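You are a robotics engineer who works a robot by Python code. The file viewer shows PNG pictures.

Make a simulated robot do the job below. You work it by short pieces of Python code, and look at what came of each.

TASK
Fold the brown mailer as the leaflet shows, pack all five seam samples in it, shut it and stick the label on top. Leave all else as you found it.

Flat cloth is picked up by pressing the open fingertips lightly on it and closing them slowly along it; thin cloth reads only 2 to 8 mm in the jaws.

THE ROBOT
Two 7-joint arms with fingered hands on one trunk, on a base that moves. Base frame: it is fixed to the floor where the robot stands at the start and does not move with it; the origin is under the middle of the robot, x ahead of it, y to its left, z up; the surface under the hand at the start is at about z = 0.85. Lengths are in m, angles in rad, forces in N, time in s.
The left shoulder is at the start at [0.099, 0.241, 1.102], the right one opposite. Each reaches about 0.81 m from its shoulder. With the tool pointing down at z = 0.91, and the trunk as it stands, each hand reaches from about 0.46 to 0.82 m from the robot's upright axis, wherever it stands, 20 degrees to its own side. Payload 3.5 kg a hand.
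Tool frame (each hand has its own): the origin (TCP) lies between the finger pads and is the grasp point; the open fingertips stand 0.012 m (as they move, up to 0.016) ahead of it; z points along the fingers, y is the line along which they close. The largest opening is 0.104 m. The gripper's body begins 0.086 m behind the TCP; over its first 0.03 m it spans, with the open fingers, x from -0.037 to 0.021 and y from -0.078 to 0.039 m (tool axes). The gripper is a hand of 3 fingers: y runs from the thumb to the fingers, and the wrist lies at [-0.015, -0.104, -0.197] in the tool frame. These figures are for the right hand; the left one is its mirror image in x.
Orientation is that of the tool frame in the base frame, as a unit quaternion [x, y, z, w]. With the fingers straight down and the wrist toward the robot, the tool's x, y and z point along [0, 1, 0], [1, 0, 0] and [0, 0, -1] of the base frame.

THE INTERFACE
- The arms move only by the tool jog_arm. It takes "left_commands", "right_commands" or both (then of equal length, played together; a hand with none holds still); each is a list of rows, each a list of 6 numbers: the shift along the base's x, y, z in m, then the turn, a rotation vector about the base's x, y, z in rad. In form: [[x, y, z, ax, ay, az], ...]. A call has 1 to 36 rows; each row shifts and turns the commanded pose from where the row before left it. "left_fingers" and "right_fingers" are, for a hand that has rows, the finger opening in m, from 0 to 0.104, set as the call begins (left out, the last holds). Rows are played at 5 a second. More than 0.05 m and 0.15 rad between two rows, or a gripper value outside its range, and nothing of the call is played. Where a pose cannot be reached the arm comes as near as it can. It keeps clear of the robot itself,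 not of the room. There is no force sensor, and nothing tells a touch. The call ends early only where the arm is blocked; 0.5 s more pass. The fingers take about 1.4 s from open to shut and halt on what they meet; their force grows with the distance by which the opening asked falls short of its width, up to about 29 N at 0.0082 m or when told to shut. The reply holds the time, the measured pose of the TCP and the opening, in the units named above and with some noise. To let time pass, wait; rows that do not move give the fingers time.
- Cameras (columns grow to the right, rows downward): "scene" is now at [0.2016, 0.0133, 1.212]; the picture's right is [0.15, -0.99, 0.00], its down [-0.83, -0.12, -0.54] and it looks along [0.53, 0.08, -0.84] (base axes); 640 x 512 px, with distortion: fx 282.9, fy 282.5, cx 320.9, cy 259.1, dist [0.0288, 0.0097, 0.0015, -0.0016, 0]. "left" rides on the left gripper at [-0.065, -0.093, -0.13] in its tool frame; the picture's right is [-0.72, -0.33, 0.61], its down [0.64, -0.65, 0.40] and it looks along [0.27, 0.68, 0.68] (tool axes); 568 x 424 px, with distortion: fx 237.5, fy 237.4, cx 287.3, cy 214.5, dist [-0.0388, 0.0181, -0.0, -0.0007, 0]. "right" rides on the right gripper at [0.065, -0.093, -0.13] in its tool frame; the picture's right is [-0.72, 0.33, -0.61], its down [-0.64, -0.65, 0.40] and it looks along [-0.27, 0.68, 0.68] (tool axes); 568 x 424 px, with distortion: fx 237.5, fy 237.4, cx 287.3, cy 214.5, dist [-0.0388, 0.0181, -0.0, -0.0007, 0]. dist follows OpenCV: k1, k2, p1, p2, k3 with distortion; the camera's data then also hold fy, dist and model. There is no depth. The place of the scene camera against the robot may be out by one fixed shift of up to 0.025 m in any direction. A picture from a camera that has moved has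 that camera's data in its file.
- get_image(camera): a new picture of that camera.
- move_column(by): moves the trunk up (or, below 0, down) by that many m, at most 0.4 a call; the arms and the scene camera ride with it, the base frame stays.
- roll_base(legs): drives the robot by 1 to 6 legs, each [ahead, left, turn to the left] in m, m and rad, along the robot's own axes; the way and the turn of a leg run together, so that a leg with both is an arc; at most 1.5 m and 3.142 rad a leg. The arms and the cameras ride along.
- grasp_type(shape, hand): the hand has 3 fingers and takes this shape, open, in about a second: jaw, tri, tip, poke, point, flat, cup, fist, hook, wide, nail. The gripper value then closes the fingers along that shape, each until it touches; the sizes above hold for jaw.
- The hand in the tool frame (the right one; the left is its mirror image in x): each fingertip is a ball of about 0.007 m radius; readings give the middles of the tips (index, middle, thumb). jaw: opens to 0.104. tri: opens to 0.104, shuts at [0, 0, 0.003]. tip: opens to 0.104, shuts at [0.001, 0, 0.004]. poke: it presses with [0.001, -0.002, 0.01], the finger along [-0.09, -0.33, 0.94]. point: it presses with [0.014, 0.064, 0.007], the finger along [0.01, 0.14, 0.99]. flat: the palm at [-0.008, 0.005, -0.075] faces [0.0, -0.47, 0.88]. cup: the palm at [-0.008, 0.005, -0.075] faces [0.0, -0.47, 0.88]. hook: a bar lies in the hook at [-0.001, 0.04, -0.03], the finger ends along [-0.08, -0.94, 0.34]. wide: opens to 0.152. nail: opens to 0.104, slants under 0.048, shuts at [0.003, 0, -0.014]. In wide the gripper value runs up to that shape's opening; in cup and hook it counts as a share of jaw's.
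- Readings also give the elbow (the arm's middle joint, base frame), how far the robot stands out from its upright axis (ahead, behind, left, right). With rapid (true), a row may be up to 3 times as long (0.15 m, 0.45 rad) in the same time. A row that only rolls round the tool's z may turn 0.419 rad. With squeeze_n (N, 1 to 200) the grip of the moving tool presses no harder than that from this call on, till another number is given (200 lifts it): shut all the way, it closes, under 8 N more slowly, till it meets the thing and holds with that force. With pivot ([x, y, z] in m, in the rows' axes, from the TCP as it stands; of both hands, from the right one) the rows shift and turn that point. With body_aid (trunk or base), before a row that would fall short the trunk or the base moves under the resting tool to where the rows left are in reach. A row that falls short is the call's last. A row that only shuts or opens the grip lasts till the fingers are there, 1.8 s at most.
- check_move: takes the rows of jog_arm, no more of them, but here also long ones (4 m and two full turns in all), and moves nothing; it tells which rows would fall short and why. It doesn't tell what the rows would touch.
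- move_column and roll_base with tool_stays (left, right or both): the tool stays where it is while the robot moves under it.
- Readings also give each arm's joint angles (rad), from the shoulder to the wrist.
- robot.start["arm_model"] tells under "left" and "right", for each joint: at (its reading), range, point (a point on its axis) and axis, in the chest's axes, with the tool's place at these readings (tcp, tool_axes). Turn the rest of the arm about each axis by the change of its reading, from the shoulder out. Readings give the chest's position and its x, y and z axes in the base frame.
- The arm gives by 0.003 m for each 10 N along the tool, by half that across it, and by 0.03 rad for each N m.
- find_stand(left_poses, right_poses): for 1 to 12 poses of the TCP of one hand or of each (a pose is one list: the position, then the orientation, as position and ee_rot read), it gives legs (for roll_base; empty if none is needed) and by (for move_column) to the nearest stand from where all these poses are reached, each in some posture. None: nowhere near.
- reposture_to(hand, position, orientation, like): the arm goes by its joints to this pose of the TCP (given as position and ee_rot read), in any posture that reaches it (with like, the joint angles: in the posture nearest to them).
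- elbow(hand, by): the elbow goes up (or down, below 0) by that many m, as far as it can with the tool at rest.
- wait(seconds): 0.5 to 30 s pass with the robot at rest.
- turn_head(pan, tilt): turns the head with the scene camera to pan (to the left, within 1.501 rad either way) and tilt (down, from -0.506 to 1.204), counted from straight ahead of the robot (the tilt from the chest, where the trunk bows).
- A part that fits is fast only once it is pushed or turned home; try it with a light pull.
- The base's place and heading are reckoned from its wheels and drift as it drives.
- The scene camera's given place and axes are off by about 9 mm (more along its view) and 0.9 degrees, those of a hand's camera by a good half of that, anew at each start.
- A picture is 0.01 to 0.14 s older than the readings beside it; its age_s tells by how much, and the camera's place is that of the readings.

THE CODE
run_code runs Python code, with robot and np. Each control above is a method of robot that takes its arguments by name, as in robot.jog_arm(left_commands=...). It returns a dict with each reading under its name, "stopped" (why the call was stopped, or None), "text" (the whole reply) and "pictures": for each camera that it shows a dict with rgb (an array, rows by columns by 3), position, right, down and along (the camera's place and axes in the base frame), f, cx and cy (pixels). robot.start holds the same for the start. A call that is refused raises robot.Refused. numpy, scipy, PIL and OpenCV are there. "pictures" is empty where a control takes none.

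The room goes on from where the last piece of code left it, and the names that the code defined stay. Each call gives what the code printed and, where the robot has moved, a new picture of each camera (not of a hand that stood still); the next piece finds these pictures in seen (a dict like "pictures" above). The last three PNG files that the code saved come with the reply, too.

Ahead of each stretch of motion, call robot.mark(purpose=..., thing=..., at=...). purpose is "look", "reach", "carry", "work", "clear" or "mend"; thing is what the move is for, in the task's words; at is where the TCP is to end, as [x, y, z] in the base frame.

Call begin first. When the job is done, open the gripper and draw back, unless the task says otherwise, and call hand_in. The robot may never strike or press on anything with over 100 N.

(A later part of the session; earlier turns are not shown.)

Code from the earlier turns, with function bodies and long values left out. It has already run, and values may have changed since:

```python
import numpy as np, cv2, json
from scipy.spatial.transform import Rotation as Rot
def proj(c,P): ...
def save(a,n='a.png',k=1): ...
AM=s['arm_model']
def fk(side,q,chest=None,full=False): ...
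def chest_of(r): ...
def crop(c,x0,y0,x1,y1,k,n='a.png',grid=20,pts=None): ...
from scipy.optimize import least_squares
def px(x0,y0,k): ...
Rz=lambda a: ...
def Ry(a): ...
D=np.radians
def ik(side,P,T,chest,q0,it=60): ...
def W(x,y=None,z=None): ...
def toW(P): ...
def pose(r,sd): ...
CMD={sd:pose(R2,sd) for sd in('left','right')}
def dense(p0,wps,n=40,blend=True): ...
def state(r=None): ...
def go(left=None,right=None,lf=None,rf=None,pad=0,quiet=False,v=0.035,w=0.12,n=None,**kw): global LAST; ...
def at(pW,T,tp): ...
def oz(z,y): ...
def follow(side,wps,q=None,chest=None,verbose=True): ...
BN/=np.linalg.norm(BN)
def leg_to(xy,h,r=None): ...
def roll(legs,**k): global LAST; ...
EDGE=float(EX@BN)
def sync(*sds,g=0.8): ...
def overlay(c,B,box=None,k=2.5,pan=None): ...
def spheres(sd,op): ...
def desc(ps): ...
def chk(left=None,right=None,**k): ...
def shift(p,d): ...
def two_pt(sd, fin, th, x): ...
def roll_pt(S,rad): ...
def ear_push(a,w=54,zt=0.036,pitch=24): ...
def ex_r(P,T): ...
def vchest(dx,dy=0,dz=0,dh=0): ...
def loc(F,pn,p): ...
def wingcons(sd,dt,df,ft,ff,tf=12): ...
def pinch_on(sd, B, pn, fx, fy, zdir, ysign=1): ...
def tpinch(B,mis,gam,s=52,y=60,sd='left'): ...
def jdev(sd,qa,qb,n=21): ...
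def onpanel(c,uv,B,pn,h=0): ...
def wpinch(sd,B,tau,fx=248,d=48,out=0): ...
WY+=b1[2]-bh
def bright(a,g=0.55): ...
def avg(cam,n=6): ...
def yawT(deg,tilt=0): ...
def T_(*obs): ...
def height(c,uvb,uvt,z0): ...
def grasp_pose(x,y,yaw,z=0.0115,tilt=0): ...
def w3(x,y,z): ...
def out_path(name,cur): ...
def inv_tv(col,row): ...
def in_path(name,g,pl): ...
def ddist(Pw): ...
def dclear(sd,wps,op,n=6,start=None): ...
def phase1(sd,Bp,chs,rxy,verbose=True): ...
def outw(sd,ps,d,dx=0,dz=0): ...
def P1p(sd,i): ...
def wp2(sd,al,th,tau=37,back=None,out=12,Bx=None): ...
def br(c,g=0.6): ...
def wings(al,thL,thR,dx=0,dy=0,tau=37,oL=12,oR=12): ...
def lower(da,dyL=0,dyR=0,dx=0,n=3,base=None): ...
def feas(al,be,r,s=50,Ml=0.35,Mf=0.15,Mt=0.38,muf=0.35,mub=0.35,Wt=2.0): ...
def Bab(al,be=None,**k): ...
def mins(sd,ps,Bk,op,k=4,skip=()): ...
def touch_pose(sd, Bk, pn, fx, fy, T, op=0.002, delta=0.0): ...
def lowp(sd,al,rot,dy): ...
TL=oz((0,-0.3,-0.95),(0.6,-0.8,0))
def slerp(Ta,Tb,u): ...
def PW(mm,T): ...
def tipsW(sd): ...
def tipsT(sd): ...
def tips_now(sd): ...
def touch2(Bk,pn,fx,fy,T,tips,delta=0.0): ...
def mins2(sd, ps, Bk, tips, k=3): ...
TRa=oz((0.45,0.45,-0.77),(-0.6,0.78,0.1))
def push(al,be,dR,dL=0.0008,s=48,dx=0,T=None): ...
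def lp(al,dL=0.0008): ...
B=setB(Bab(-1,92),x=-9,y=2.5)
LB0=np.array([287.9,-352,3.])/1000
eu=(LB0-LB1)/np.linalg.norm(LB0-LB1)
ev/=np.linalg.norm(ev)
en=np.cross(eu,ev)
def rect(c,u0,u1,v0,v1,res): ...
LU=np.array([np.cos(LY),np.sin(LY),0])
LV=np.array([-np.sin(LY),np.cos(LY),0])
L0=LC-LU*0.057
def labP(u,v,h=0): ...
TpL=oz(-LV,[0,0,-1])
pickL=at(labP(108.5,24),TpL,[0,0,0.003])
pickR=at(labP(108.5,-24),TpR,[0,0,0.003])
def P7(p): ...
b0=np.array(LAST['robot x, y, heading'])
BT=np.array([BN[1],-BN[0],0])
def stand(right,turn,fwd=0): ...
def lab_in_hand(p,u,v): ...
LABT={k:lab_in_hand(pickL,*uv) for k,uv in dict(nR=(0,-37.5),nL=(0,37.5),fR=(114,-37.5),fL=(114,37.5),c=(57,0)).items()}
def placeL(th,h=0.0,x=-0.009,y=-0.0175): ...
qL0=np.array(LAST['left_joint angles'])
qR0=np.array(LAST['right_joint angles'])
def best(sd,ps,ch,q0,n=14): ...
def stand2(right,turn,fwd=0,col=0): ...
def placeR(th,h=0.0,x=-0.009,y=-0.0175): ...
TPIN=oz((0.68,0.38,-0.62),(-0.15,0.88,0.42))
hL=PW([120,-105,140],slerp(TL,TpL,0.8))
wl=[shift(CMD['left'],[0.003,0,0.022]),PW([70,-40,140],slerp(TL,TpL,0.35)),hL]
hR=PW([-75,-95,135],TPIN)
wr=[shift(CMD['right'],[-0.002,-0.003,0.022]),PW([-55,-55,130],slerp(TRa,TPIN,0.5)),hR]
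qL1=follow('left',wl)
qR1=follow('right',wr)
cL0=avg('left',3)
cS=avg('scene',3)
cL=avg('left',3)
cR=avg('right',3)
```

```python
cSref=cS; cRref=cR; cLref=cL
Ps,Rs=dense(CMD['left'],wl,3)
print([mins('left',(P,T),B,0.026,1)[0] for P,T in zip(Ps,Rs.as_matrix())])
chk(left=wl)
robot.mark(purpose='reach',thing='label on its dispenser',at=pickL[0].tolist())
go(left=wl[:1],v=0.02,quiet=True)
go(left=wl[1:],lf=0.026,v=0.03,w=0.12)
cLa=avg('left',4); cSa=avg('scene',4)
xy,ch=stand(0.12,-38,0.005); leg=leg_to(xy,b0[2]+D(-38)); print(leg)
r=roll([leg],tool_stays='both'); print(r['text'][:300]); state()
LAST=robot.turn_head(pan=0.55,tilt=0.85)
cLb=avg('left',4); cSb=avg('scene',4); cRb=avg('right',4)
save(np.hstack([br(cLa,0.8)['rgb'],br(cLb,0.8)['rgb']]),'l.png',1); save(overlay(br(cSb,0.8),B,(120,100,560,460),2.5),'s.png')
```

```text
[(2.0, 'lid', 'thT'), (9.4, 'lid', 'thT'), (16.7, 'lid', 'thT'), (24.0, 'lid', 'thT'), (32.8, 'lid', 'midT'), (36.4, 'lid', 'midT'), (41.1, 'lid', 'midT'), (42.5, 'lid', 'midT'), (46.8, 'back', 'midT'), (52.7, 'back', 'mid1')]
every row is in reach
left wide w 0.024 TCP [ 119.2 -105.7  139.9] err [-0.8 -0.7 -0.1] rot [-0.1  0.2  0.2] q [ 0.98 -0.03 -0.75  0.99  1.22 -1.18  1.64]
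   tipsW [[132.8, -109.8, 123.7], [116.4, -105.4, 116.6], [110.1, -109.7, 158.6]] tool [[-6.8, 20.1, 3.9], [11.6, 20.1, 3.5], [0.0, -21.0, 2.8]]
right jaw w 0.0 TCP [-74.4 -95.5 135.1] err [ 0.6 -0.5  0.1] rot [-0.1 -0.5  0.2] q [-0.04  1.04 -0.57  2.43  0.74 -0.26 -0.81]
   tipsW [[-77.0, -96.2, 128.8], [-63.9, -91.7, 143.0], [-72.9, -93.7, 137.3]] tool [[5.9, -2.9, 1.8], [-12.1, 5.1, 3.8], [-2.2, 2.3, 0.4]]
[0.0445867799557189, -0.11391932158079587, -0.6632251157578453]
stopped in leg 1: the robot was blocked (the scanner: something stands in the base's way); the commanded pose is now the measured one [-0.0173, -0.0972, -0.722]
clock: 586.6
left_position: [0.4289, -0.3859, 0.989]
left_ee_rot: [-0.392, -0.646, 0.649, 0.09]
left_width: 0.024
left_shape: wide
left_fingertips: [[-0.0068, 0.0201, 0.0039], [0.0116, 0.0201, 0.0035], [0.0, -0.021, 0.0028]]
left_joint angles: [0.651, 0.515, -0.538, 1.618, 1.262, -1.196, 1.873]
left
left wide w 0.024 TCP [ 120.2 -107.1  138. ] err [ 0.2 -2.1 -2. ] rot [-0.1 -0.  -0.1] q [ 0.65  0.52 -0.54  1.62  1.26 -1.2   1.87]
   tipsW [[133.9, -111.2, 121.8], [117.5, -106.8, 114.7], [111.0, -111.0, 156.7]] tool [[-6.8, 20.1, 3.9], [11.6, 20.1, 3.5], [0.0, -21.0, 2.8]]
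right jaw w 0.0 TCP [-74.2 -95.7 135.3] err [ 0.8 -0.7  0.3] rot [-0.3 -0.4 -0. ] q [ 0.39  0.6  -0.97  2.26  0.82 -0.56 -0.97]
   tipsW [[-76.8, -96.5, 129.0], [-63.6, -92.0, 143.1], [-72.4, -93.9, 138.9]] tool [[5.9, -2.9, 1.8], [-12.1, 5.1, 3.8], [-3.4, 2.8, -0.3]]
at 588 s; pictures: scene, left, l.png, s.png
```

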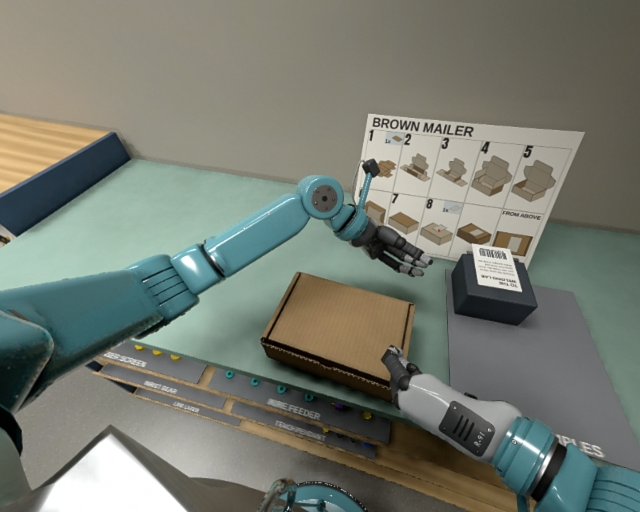

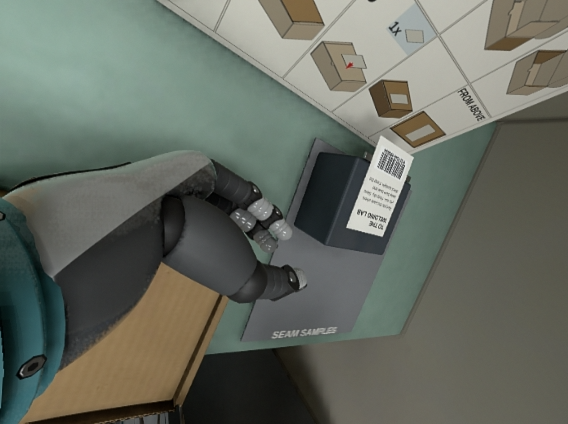

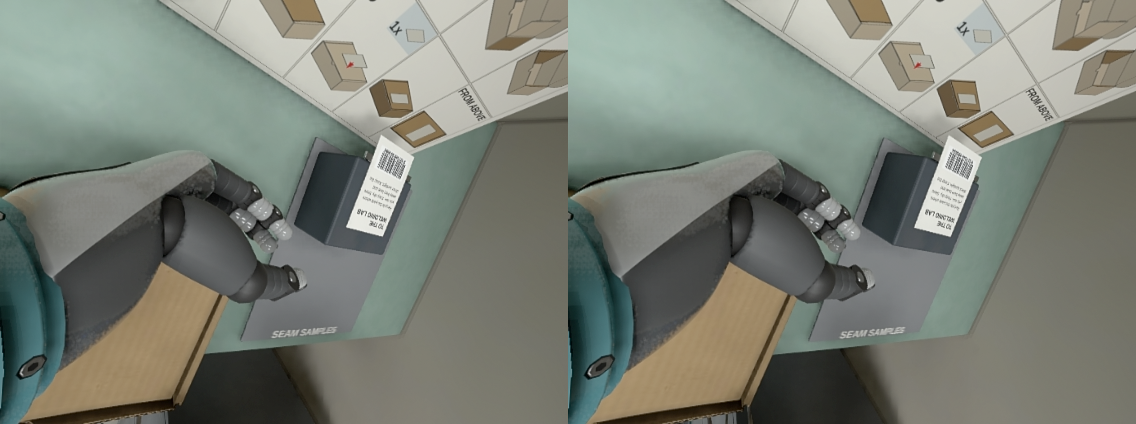

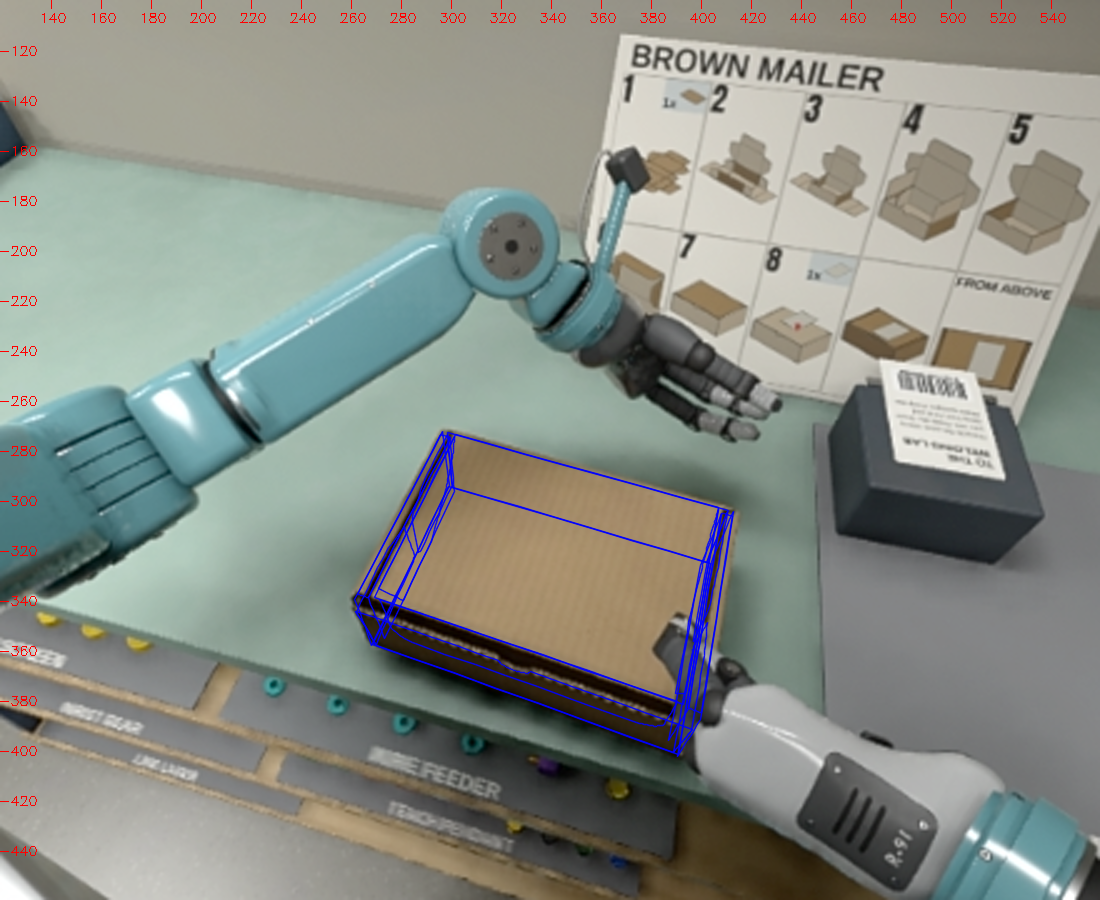

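```python
sync() if False else None
for sd in CMD: CMD[sd]=pose(r,sd)
chs=chest_of(LAST); b0=np.array(LAST['robot x, y, heading']); rxy=b0[:2]; print(b0,EDGE-rxy@BN[:2],LAST['stands out'])
qL1=np.array(LAST['left_joint angles']); qR1=np.array(LAST['right_joint angles'])
for a in [(0,-22,0),(0,-27,0),(0.06,-21,-0.016)]:
    qL,qR=qL1,qR1
    for u in np.linspace(0.05,1,20):
        xy,ch=stand(a[0]*u,a[1]*u,a[2]*u); qL,e1=ik('left',*hL,ch,qL,40); qR,e2=ik('right',*hR,ch,qR,40)
    print('stand',a,qL.round(2),round(e1,4),qR.round(2),round(e2,4))
    q=follow('left',[shift(pickL,[-0.02,0.07,0.02]),pickL,shift(pickL,[0,0,0.04]),placeL(27,0.03),placeL(27)],qL,ch)
    q=follow('right',[PW([5,-48,97],TPIN),PW([35,-20,95],TPIN),PW([-55,-20,95],TPIN)],qR,ch)
```

```text
[-0.0173 -0.0972 -0.722 ] 0.3038128272835429 [0.56, 0.24, 0.452, 0.464]
stand (0, -22, 0) [-0.02  0.98 -0.02  1.99  1.4  -0.94  2.02] 0.0 [ 0.71  0.3  -1.25  1.96  1.23 -0.58 -1.29] 0.0001
[ 0.46  0.71 -0.23  1.37  1.48 -1.05  2.15] 0.0 elbow [-0.03  0.19  0.21] wrist [0.2  0.04 0.21]
[ 0.67  0.53 -0.34  1.1   1.39 -1.01  2.09] 0.0 elbow [-0.01  0.12  0.21] wrist [ 0.22 -0.03  0.19]
[ 0.69  0.58 -0.34  1.22  1.37 -1.06  2.21] 0.0 elbow [-0.    0.13  0.22] wrist [ 0.22 -0.03  0.23]
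[-0.66  1.12  0.59  2.36  1.4  -1.25  2.64] 0.0001 elbow [-0.12  0.37  0.31] wrist [0.03 0.13 0.32]
[-0.66  1.12  0.48  2.31  1.34 -1.17  2.61] 0.0 elbow [-0.13  0.36  0.31] wrist [0.03 0.13 0.29]
[ 0.75  0.01 -1.28  1.49  1.46 -0.53 -1.6 ] 0.0 elbow [-0.33 -0.38  0.18] wrist [-0.11 -0.22  0.19]
[ 0.77 -0.14 -1.27  1.3   1.52 -0.53 -1.71] 0.0001 elbow [-0.31 -0.35  0.19] wrist [-0.08 -0.19  0.19]
[ 0.65  0.08 -1.35  1.72  1.1  -0.5  -1.3 ] 0.0 elbow [-0.37 -0.38  0.16] wrist [-0.17 -0.19  0.19]
stand (0, -27, 0) [-0.29  1.01  0.21  2.05  1.44 -0.87  2.01] 0.0 [ 0.74  0.22 -1.29  1.88  1.33 -0.6  -1.38] 0.0001
[ 0.3   0.82 -0.14  1.46  1.55 -0.98  2.17] 0.0 elbow [-0.02  0.21  0.21] wrist [0.2  0.04 0.21]
[ 0.55  0.65 -0.28  1.22  1.44 -0.97  2.14] 0.0 elbow [-0.    0.14  0.21] wrist [ 0.22 -0.03  0.19]
[ 0.56  0.7  -0.28  1.33  1.42 -1.01  2.26] 0.0 elbow [0.01 0.15 0.22] wrist [ 0.22 -0.03  0.23]
[-0.84  0.96  0.79  2.4   1.41 -1.29  2.59] 0.0002 elbow [-0.14  0.36  0.3 ] wrist [0.03 0.13 0.32]
[-0.84  0.96  0.68  2.36  1.33 -1.21  2.55] 0.0 elbow [-0.14  0.36  0.3 ] wrist [0.03 0.13 0.29]
[ 0.76 -0.08 -1.3   1.4   1.53 -0.58 -1.71] 0.0 elbow [-0.34 -0.37  0.18] wrist [-0.11 -0.22  0.19]
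[ 0.76 -0.24 -1.28  1.19  1.59 -0.59 -1.82] 0.0001 elbow [-0.32 -0.33  0.19] wrist [-0.08 -0.19  0.19]
[ 0.68  0.01 -1.4   1.65  1.22 -0.5  -1.4 ] 0.0 elbow [-0.38 -0.38  0.17] wrist [-0.17 -0.19  0.19]
stand (0.06, -21, -0.016) [-0.19  1.02  0.17  1.92  1.59 -0.96  1.8 ] 0.0 [ 0.64  0.12 -1.27  1.88  1.   -0.62 -1.15] 0.0001
[ 0.43  0.8  -0.2   1.31  1.62 -1.08  2.01] 0.0 elbow [-0.05  0.17  0.22] wrist [0.2  0.04 0.21]
[ 0.64  0.63 -0.32  1.08  1.52 -1.05  1.98] 0.0 elbow [-0.02  0.1   0.21] wrist [ 0.22 -0.03  0.19]
[ 0.65  0.68 -0.32  1.2   1.5  -1.09  2.11] 0.0 elbow [-0.02  0.11  0.22] wrist [ 0.22 -0.03  0.23]
[-0.81  1.01  0.81  2.26  1.51 -1.32  2.39] 0.0001 elbow [-0.18  0.32  0.31] wrist [0.03 0.13 0.32]
[-0.81  1.01  0.7   2.22  1.46 -1.24  2.35] 0.0 elbow [-0.18  0.32  0.3 ] wrist [0.03 0.13 0.29]
[ 0.74 -0.15 -1.33  1.37  1.33 -0.47 -1.51] 0.0 elbow [-0.32 -0.4   0.18] wrist [-0.11 -0.22  0.19]
[ 0.76 -0.3  -1.3   1.14  1.46 -0.47 -1.68] 0.0002 elbow [-0.3  -0.36  0.2 ] wrist [-0.08 -0.19  0.19]
[ 0.6  -0.09 -1.37  1.59  0.93 -0.5  -1.21] 0.0 elbow [-0.36 -0.39  0.16] wrist [-0.17 -0.19  0.19]
at 588 s; pictures: none, as the robot has not moved
```

```python
robot.mark(purpose='reach',thing='label on its dispenser',at=pickL[0].tolist())
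r=roll([[0,0,float(D(-21))]],tool_stays='both'); print(r['text'][:200]); state()
chs=chest_of(LAST); b0=np.array(LAST['robot x, y, heading']); rxy=b0[:2]
cLb=avg('left',5); cSb=avg('scene',4); cRb=avg('right',4)
labpts=np.array([labP(*uv) for uv in((0,-37.5),(0,37.5),(114,-37.5),(114,37.5))])
a1=crop(br(cLa,0.8),290,110,440,270,4,None,10,pts=W(labpts)); a2=crop(br(cLb,0.8),290,110,440,270,4,None,10,pts=W(labpts))
save(np.hstack([a1,a2]),'l.png',1); save(overlay(br(cSb,0.8),B,(60,100,500,460),2.5),'s.png')
```

```text
None [-0.0154, -0.0946, -1.102]
clock: 591.4
left_position: [0.4259, -0.3883, 0.9908]
left_ee_rot: [-0.396, -0.645, 0.647, 0.093]
left_width: 0.024
left_shape: wide
left_fingertips: [[-0.0068, 0.0201, 0.0039], [0.0116, 0.0201, 0.003
left wide w 0.024 TCP [ 118.7 -110.7  139.8] err [-1.5 -3.6  1.8] rot [ 0.2 -0.1 -0.6] q [ 0.05  0.95 -0.07  1.97  1.38 -0.97  2.01]
   tipsW [[132.4, -114.9, 123.6], [116.1, -110.3, 116.5], [109.5, -114.6, 158.5]] tool [[-6.8, 20.1, 3.9], [11.6, 20.1, 3.5], [0.0, -21.0, 2.8]]
right jaw w 0.0 TCP [-75.6 -98.7 135.2] err [-1.4 -3.1 -0.1] rot [-0.1 -0.2 -0.6] q [ 0.71  0.32 -1.26  1.97  1.2  -0.56 -1.26]
   tipsW [[-78.2, -99.5, 128.9], [-65.0, -95.1, 143.1], [-73.8, -97.0, 138.8]] tool [[5.9, -2.9, 1.8], [-12.1, 5.1, 3.8], [-3.4, 2.8, -0.3]]
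at 591 s; pictures: scene, l.png, s.png
```

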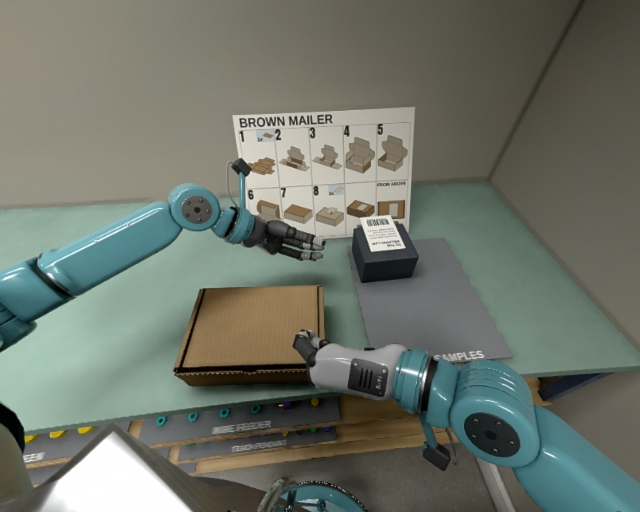

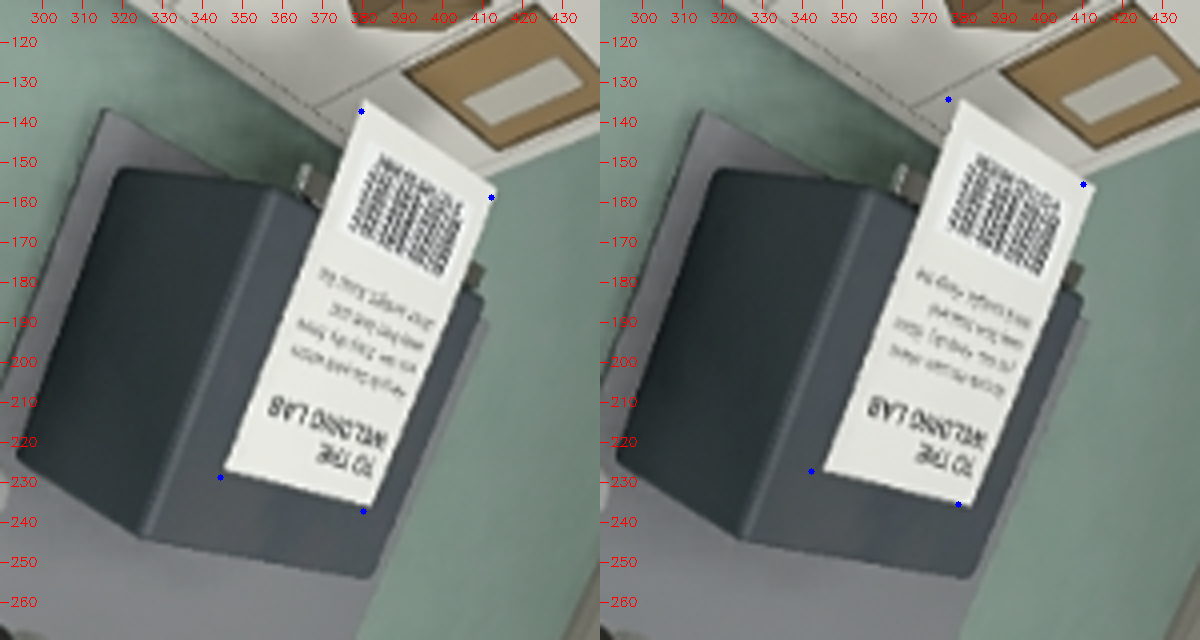

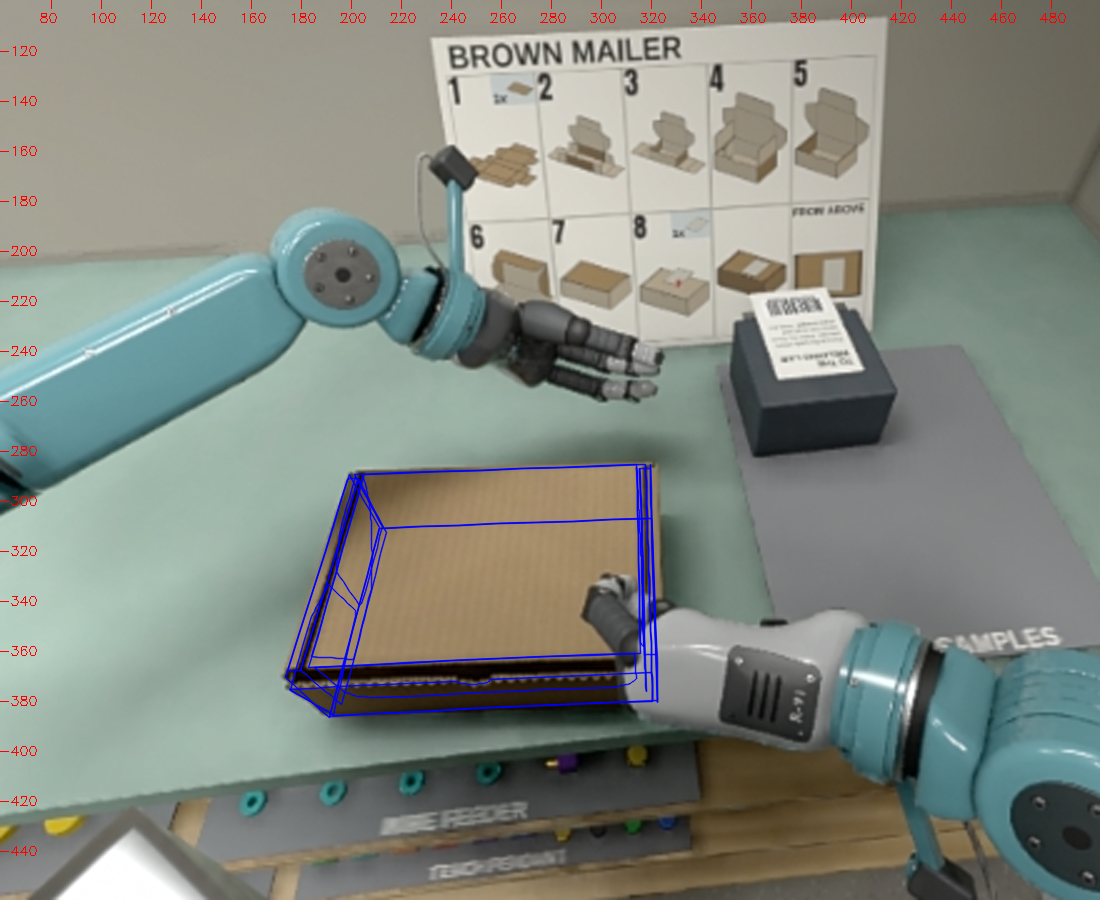

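```python
for sd in CMD: CMD[sd]=pose(LAST,sd)
def leafd(Pw):
    d=Pw-LB0; a,b,c_=d@eu,d@ev,d@en; return np.sqrt(np.clip(np.maximum(a,-0.42-a),0,None)**2+np.clip(np.maximum(-b,b-0.30),0,None)**2+c_**2)
def boxd(Pw,u0,u1,vh,z0,z1):
    d=Pw-L0; q=np.c_[np.maximum(u0/1000-d@LU,d@LU-u1/1000),np.abs(d@LV)-vh/1000,np.maximum(z0/1000-Pw[:,2],Pw[:,2]-z1/1000)]; return np.linalg.norm(np.clip(q,0,None),axis=1)+np.minimum(q.max(1),0)
def envc(sd,p,op):
    nm,Cn,rs=spheres(sd,op); Pw=toW(p[0]+Cn@p[1].T); o={}
    for k,d in (('leaf',leafd(Pw)),('disp',boxd(Pw,-27,80,58,0,81)),('lip',boxd(Pw,80,91.5,49,78,82))):
        d=d-rs; o[k]=(round(d.min()*1000),nm[d.argmin()])
    return o,mins(sd,p,B,op,1)
pre=shift(pickL,LV*0.036+LU*0.002)
wl=[PW([180,-130,125],slerp(CMD['left'][1],TpL,0.6)),PW([235,-155,98],TpL),pre]
follow('left',wl+[pickL])
Ps,Rs=dense(CMD['left'],wl+[pickL],2)
for P,T in zip(Ps,Rs.as_matrix()): print((toW(P)*1000).round(),envc('left',(P,T),0.026))
print(envc('left',pickL,0.002))
chk(left=wl+[pickL])
```

```text
[ 0.26  0.83 -0.16  1.7   1.44 -1.03  2.14] 0.0 elbow [-0.06  0.25  0.21] wrist [0.15 0.06 0.23]
[ 0.46  0.69 -0.23  1.38  1.45 -1.05  2.16] 0.0 elbow [-0.04  0.19  0.2 ] wrist [0.2  0.04 0.2 ]
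[ 0.61  0.58 -0.29  1.15  1.43 -1.04  2.06] 0.0002 elbow [-0.02  0.15  0.2 ] wrist [0.22 0.01 0.19]
[ 0.69  0.51 -0.34  1.08  1.38 -1.02  2.08] 0.0001 elbow [-0.01  0.12  0.21] wrist [ 0.22 -0.03  0.19]
[ 119. -111.  140.] ({'leaf': (155, 'idx2'), 'disp': (93, 'idxT'), 'lip': (133, 'idxT')}, [(51.8, 'back', 'mid1')])
[ 149. -120.  132.] ({'leaf': (129, 'idx2'), 'disp': (79, 'idxT'), 'lip': (105, 'idxT')}, [(64.6, 'back', 'palm0')])
[ 180. -130.  125.] ({'leaf': (104, 'idx2'), 'disp': (64, 'idxT'), 'lip': (79, 'idxT')}, [(72.7, 'bench', 'mid2')])
[ 207. -142.  111.] ({'leaf': (78, 'idx2'), 'disp': (45, 'idxT'), 'lip': (54, 'idxT')}, [(59.1, 'bench', 'mid2')])
[ 235. -155.   98.] ({'leaf': (52, 'idx2'), 'disp': (28, 'midT'), 'lip': (38, 'midT')}, [(46.1, 'bench', 'mid2')])
[ 247. -171.   90.] ({'leaf': (38, 'idx2'), 'disp': (14, 'midT'), 'lip': (22, 'midT')}, [(38.1, 'bench', 'mid2')])
[ 260. -186.   82.] ({'leaf': (24, 'idx2'), 'disp': (13, 'midT'), 'lip': (14, 'midT')}, [(30.1, 'bench', 'mid2')])
[ 261. -204.   82.] ({'leaf': (24, 'idx2'), 'disp': (9, 'mid1'), 'lip': (10, 'midT')}, [(30.1, 'bench', 'mid2')])
[ 262. -222.   82.] ({'leaf': (24, 'idx2'), 'disp': (4, 'mid2'), 'lip': (10, 'midT')}, [(30.1, 'bench', 'mid2')])
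({'leaf': (29, 'idx2'), 'disp': (4, 'mid2'), 'lip': (0, 'midT')}, [(38.6, 'bench', 'mid2')])
every row is in reach
at 591 s; pictures: scene
```

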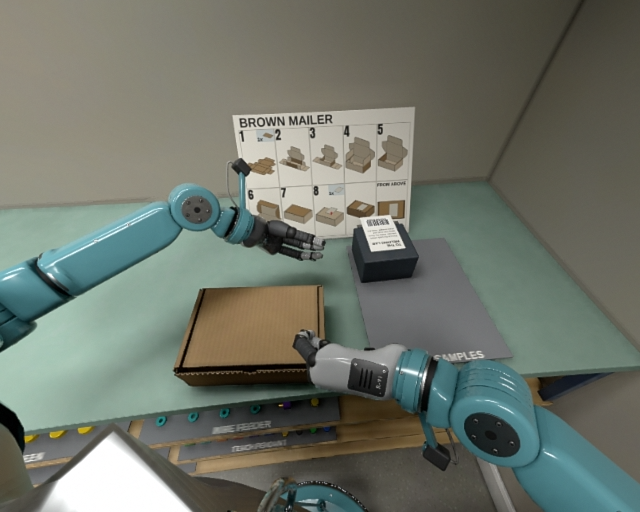

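```python
wl[1]=PW([238,-152,98],TpL)
robot.mark(purpose='reach',thing='label on its dispenser',at=pickL[0].tolist())
go(left=wl,v=0.022,w=0.1,pad=1)
cLc=avg('left',6); cSc=avg('scene',5)
crop(br(cLc,0.75),220,130,460,400,4,'l.png',10,pts=W(labpts)); crop(br(cSc,0.75),310,190,430,290,9,'s.png',10,pts=W(labpts))
```

```text
left wide w 0.024 TCP [ 260.2 -186.4   81.7] err [ 0.6  0.1 -0.3] rot [-0.1 -0.1 -0.1] q [ 0.61  0.57 -0.28  1.14  1.42 -1.04  2.04]
   tipsW [[267.4, -189.5, 61.6], [249.1, -191.1, 61.6], [260.4, -189.1, 102.7]] tool [[-6.8, 20.1, 3.9], [11.6, 20.1, 3.5], [0.0, -21.0, 2.8]]
right jaw w 0.0 TCP [-75.5 -98.7 135.3] err [0.1 0.  0.1] rot [0. 0. 0.] q [ 0.71  0.32 -1.26  1.97  1.2  -0.56 -1.26]
   tipsW [[-78.1, -99.5, 129.0], [-64.9, -95.1, 143.2], [-73.7, -96.9, 138.9]] tool [[5.9, -2.9, 1.8], [-12.1, 5.1, 3.8], [-3.4, 2.8, -0.3]]
at 594 s; pictures: scene, left, l.png, s.png
```

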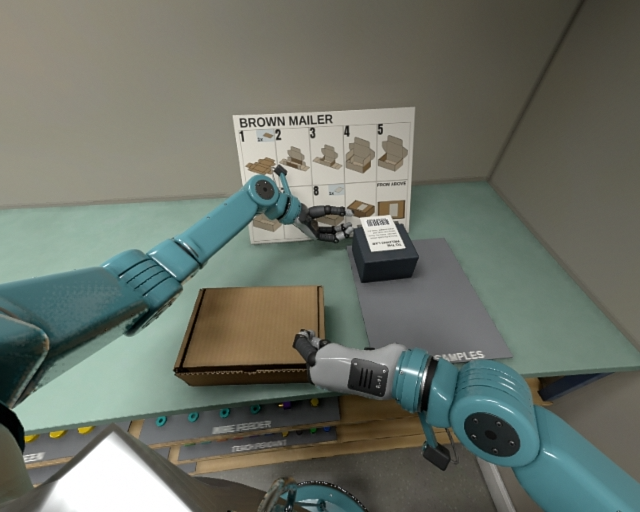

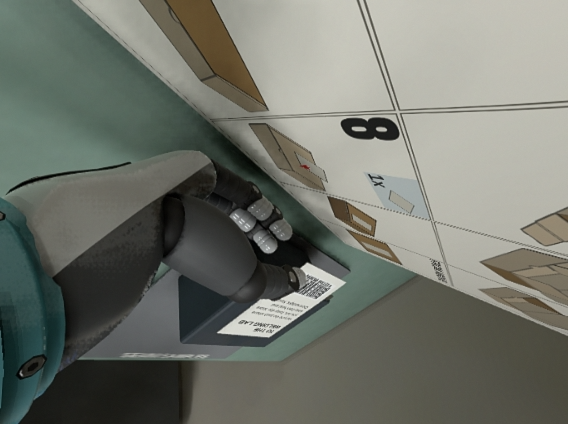

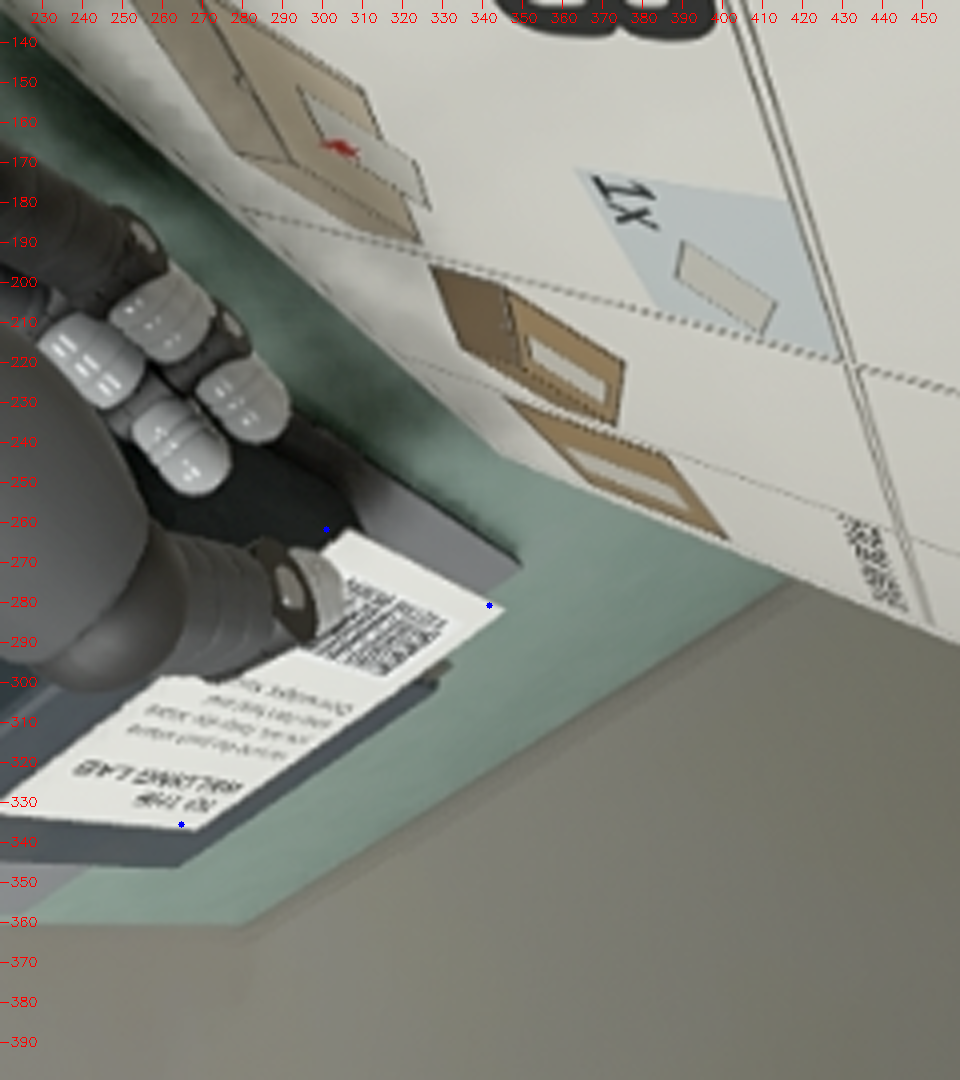

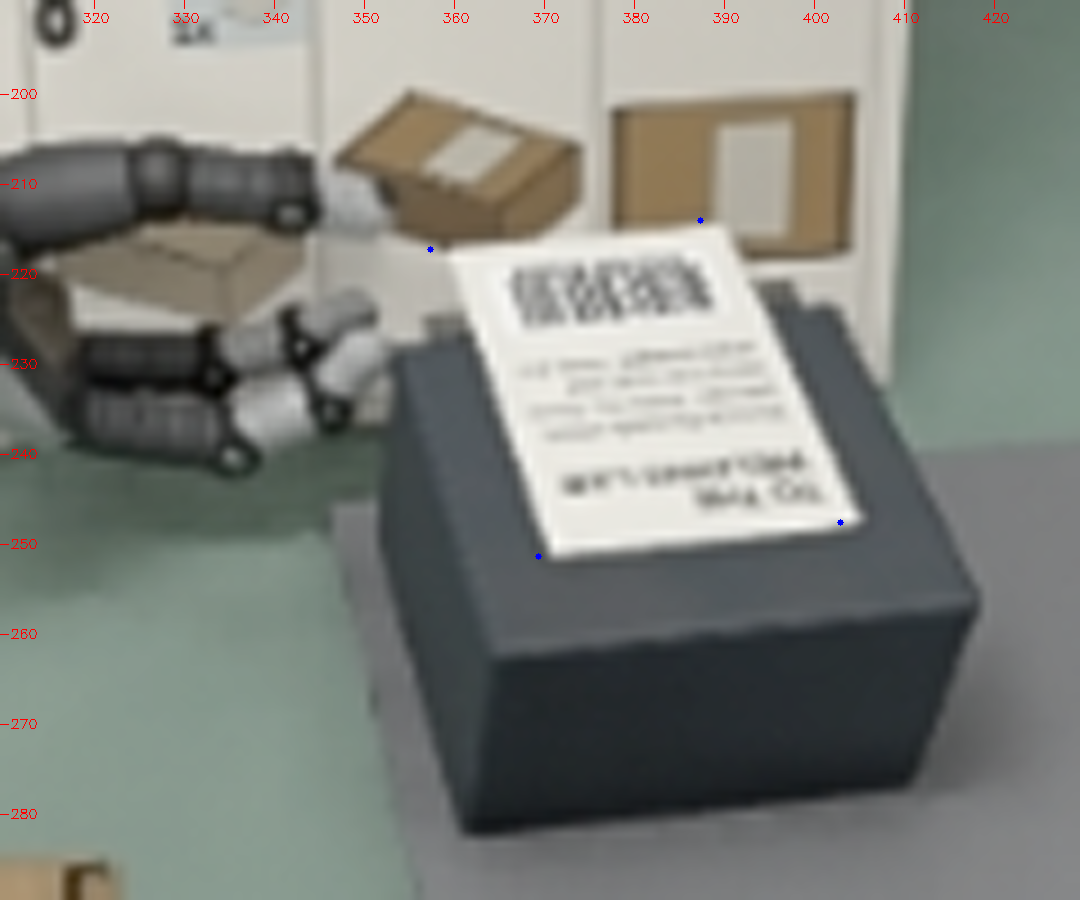

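```python
pb=px(290-150,110,4); pc=px(220,130,4); ps=px(310,190,9)
obs={'nearR':((cLb,pb(971,506)),(cLc,pc(197,831)),(cSc,ps(864,519))),
'nearL':((cLb,pb(822,471)),(cLc,pc(-15,810)),(cSc,ps(552,559))),
'farR':((cLb,pb(1095,187)),(cLc,pc(505,609)),(cSc,ps(722,224))),
'farL':((cLb,pb(961,98)),(cLc,pc(348,529)),(cSc,ps(447,252))),
'lipRfar':((cLb,pb(1083,265)),(cLc,pc(452,665)),(cSc,ps(790,282))),
'lipLfar':((cLb,pb(902,163)),(cSc,ps(425,317))),
'dispBL':((cLb,pb(873,188)),(cSc,ps(393,345)))}
LQ={}
for n,o in obs.items():
    LQ[n],e=T_(*o); d=LQ[n]/1000-L0; print(n,LQ[n],'uv',(d@LU*1000).round(1),(d@LV*1000).round(1),e)
for n in('nearR','nearL','farR','farL'): print(n,T_(*obs[n][:2]))
# check of the hand camera against the fingertip readings
P,T=pose(LAST,'left'); print(proj(cLc,P+tipsT('left')@T.T).round(1),[pc(252,404),pc(194,458),pc(312,590)])
```

```text
nearR [ 161.7 -304.4   83.2] uv 0.0 -43.3 [[-0.0, 0.4], [-0.2, -0.5], [0.1, -0.3]]
nearL [ 153.3 -227.9   81.8] uv 0.2 33.6 [[-0.4, 0.4], [-0.3, -0.6], [0.2, -0.4]]
farR [ 275.9 -292.6   81.2] uv 114.8 -44.3 [[-0.5, 0.4], [-0.6, -0.6], [0.2, -0.6]]
farL [ 268.4 -216.7   80.6] uv 115.9 31.9 [[-0.6, 0.7], [-0.5, -0.7], [0.2, -0.6]]
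lipRfar [ 252.8 -306.5   80.5] uv 90.3 -55.6 [[-0.6, 0.6], [-0.6, -0.8], [0.2, -0.8]]
lipLfar [ 244.4 -208.1   77.9] uv 93.0 43.2 [[-0.6, 0.1], [0.1, -0.3]]
dispBL [ 232.3 -198.5   80.3] uv 82.0 54.0 [[-1.3, 0.3], [0.3, -0.5]]
nearR (array([ 162.3, -303.3,   84. ]), [[0.2, 0.0], [-0.2, -0.2]])
nearL (array([ 154. , -227.3,   82.7]), [[0.1, 0.0], [-0.1, -0.0]])
farR (array([ 276.3, -291.7,   82.4]), [[0.1, -0.0], [-0.1, -0.1]])
farL (array([ 268.8, -215.8,   81.9]), [[0.0, -0.0], [-0.0, -0.0]])
[[280.3 231.9]
 [263.9 245.5]
 [290.5 279.4]] [(282.5, 230.5), (268.0, 244.0), (297.5, 277.0)]
at 594 s; pictures: none, as the robot has not moved
```

```python
L0=L0-LV*0.0055; L0[2]=0.0815
labpts=np.array([labP(*uv) for uv in((0,-38),(0,38),(115.5,-38),(115.5,38))])
pickL=at(labP(109,26,-0.8),TpL,[0,0,0.003]); print(desc(pickL),envc('left',pickL,0.026))
robot.mark(purpose='reach',thing='label on its dispenser',at=pickL[0].tolist())
go(left=[pickL],v=0.012,quiet=True)
r=robot.jog_arm(left_commands=[[0]*6]*2,left_fingers=0.0,squeeze_n=12); LAST=r; print(r['stopped']); state()
cLd=avg('left',6); cSd=avg('scene',5)
crop(br(cLd,0.75),160,170,400,400,4,'l.png',10,pts=W(labpts)); crop(br(cSd,0.75),310,190,430,290,9,'s.png',10,pts=W(labpts))
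```

```text
('P', [263.0, -226.0, 81.0], 'z', [0.11, -0.99, 0.0], 'y', [0.0, 0.0, -1.0]) ({'leaf': (22, 'idx2'), 'disp': (5, 'mid2'), 'lip': (11, 'midT')}, [(28.8, 'bench', 'mid2')])
None
left wide w 0.0001 TCP [ 263.9 -225.4   82.1] err [1.4 0.4 1.4] rot [-0.2 -0.3  0.1] q [ 0.7   0.49 -0.33  1.05  1.37 -1.02  2.06]
   tipsW [[270.2, -227.2, 77.6], [253.3, -229.4, 77.3], [264.2, -228.1, 87.5]] tool [[-6.0, 4.5, 2.5], [11.0, 4.8, 2.8], [0.0, -5.4, 2.7]]
right jaw w 0.0 TCP [-75.6 -98.7 135.3] err [0.  0.  0.1] rot [0. 0. 0.] q [ 0.71  0.32 -1.26  1.97  1.2  -0.56 -1.26]
   tipsW [[-78.2, -99.5, 129.0], [-65.0, -95.1, 143.2], [-73.8, -97.0, 138.9]] tool [[5.9, -2.9, 1.8], [-12.1, 5.1, 3.8], [-3.4, 2.8, -0.3]]
at 597 s; pictures: scene, left, l.png, s.png
```

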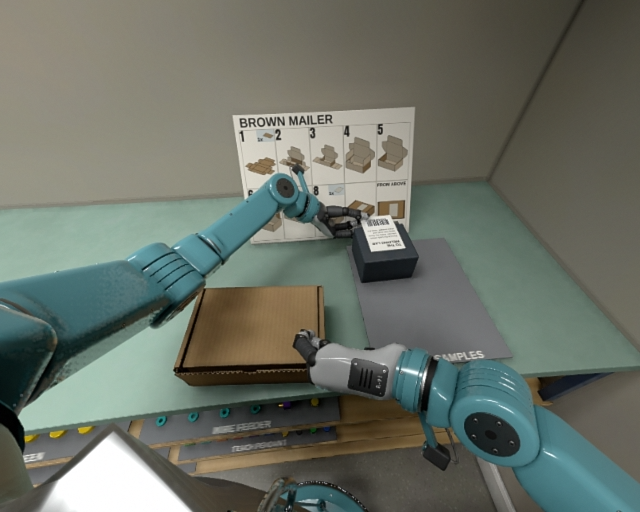

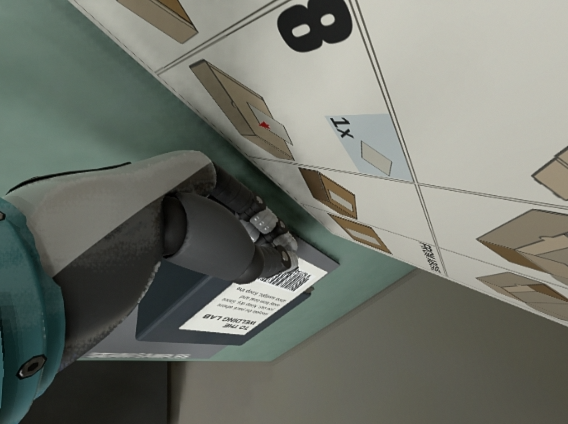

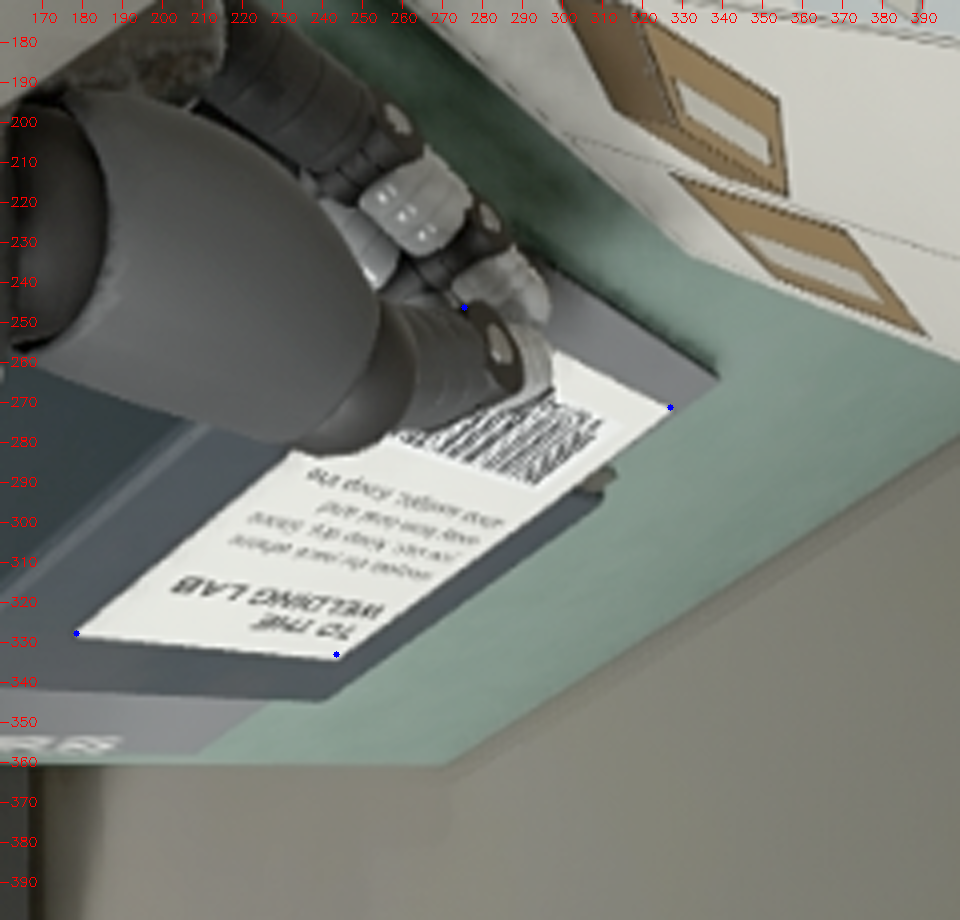

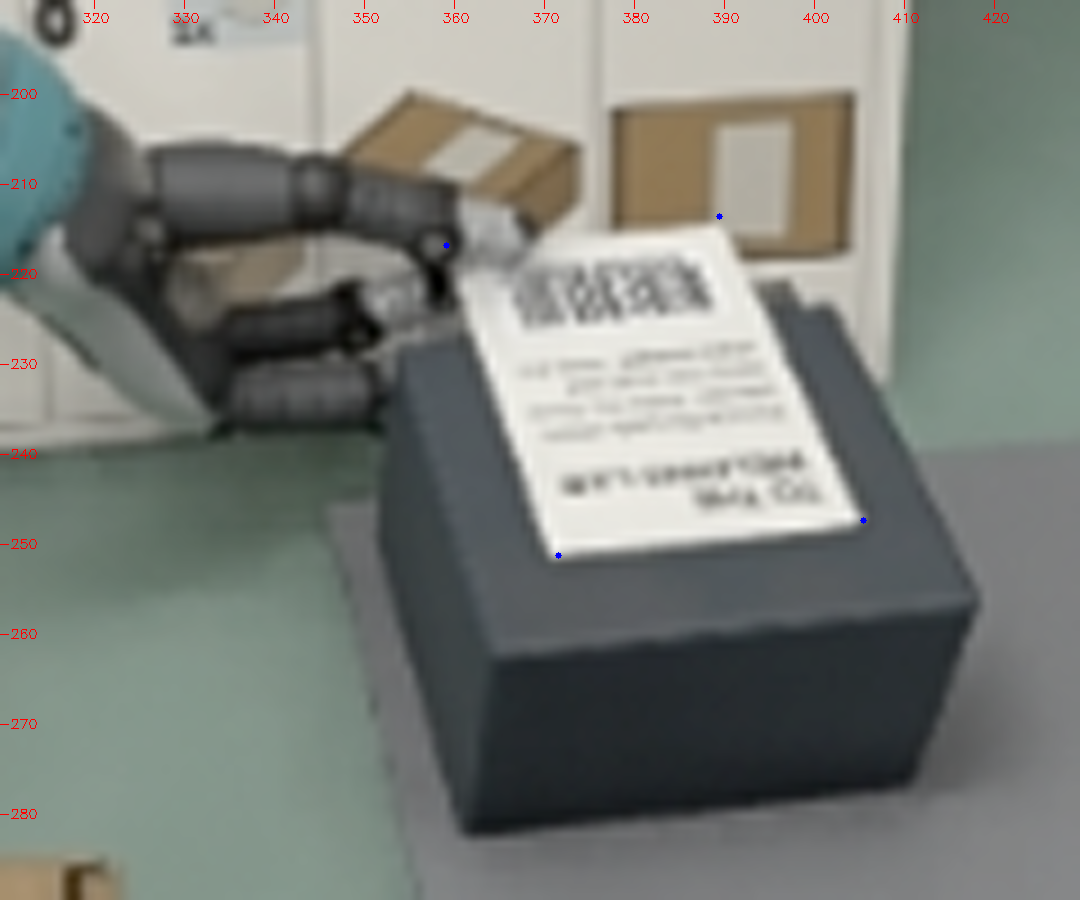

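```python
w1=[shift(pickL,LU*0.004+[0,0,0.006]),shift(pickL,LU*0.006+[0,0,0.022])]
robot.mark(purpose='carry',thing='label: draw it off the dispenser',at=w1[-1][0].tolist())
go(left=w1,v=0.005,pad=1)
cLe=avg('left',6); cSe=avg('scene',5)
P,T=pose(LAST,'left'); LH=(W(labpts)-pickL[0]-Rz(WY)@[0.0014,0.0004,0.0014])@pickL[1]; print((LH*1000).round(1))
crop(br(cLe,0.75),160,170,400,400,4,'l.png',10,pts=P+LH@T.T); crop(br(cSe,0.75),310,190,430,290,9,'s.png',10,pts=P+LH@T.T)
```

```text
left wide w 0.0001 TCP [ 269.3 -225.3  103.8] err [ 0.8 -0.1  1.1] rot [-0.1 -0.2  0.1] q [ 0.72  0.52 -0.33  1.09  1.36 -1.05  2.11]
   tipsW [[275.2, -227.4, 100.3], [258.8, -229.5, 99.9], [269.4, -227.7, 104.7]] tool [[-5.6, 3.5, 2.8], [10.9, 3.9, 3.0], [0.2, -0.9, 2.4]]
right jaw w 0.0 TCP [-75.5 -98.7 135.3] err [0.1 0.  0.1] rot [0. 0. 0.] q [ 0.71  0.32 -1.26  1.97  1.2  -0.56 -1.26]
   tipsW [[-78.1, -99.5, 129.0], [-64.9, -95.1, 143.2], [-73.7, -96.9, 138.9]] tool [[5.9, -2.9, 1.8], [-12.1, 5.1, 3.8], [-3.4, 2.8, -0.3]]
[[110.4   0.6  67.2]
 [110.4   0.6  -8.8]
 [ -5.1   0.6  67.2]
 [ -5.1   0.6  -8.8]]
at 598 s; pictures: scene, left, l.png, s.png
```

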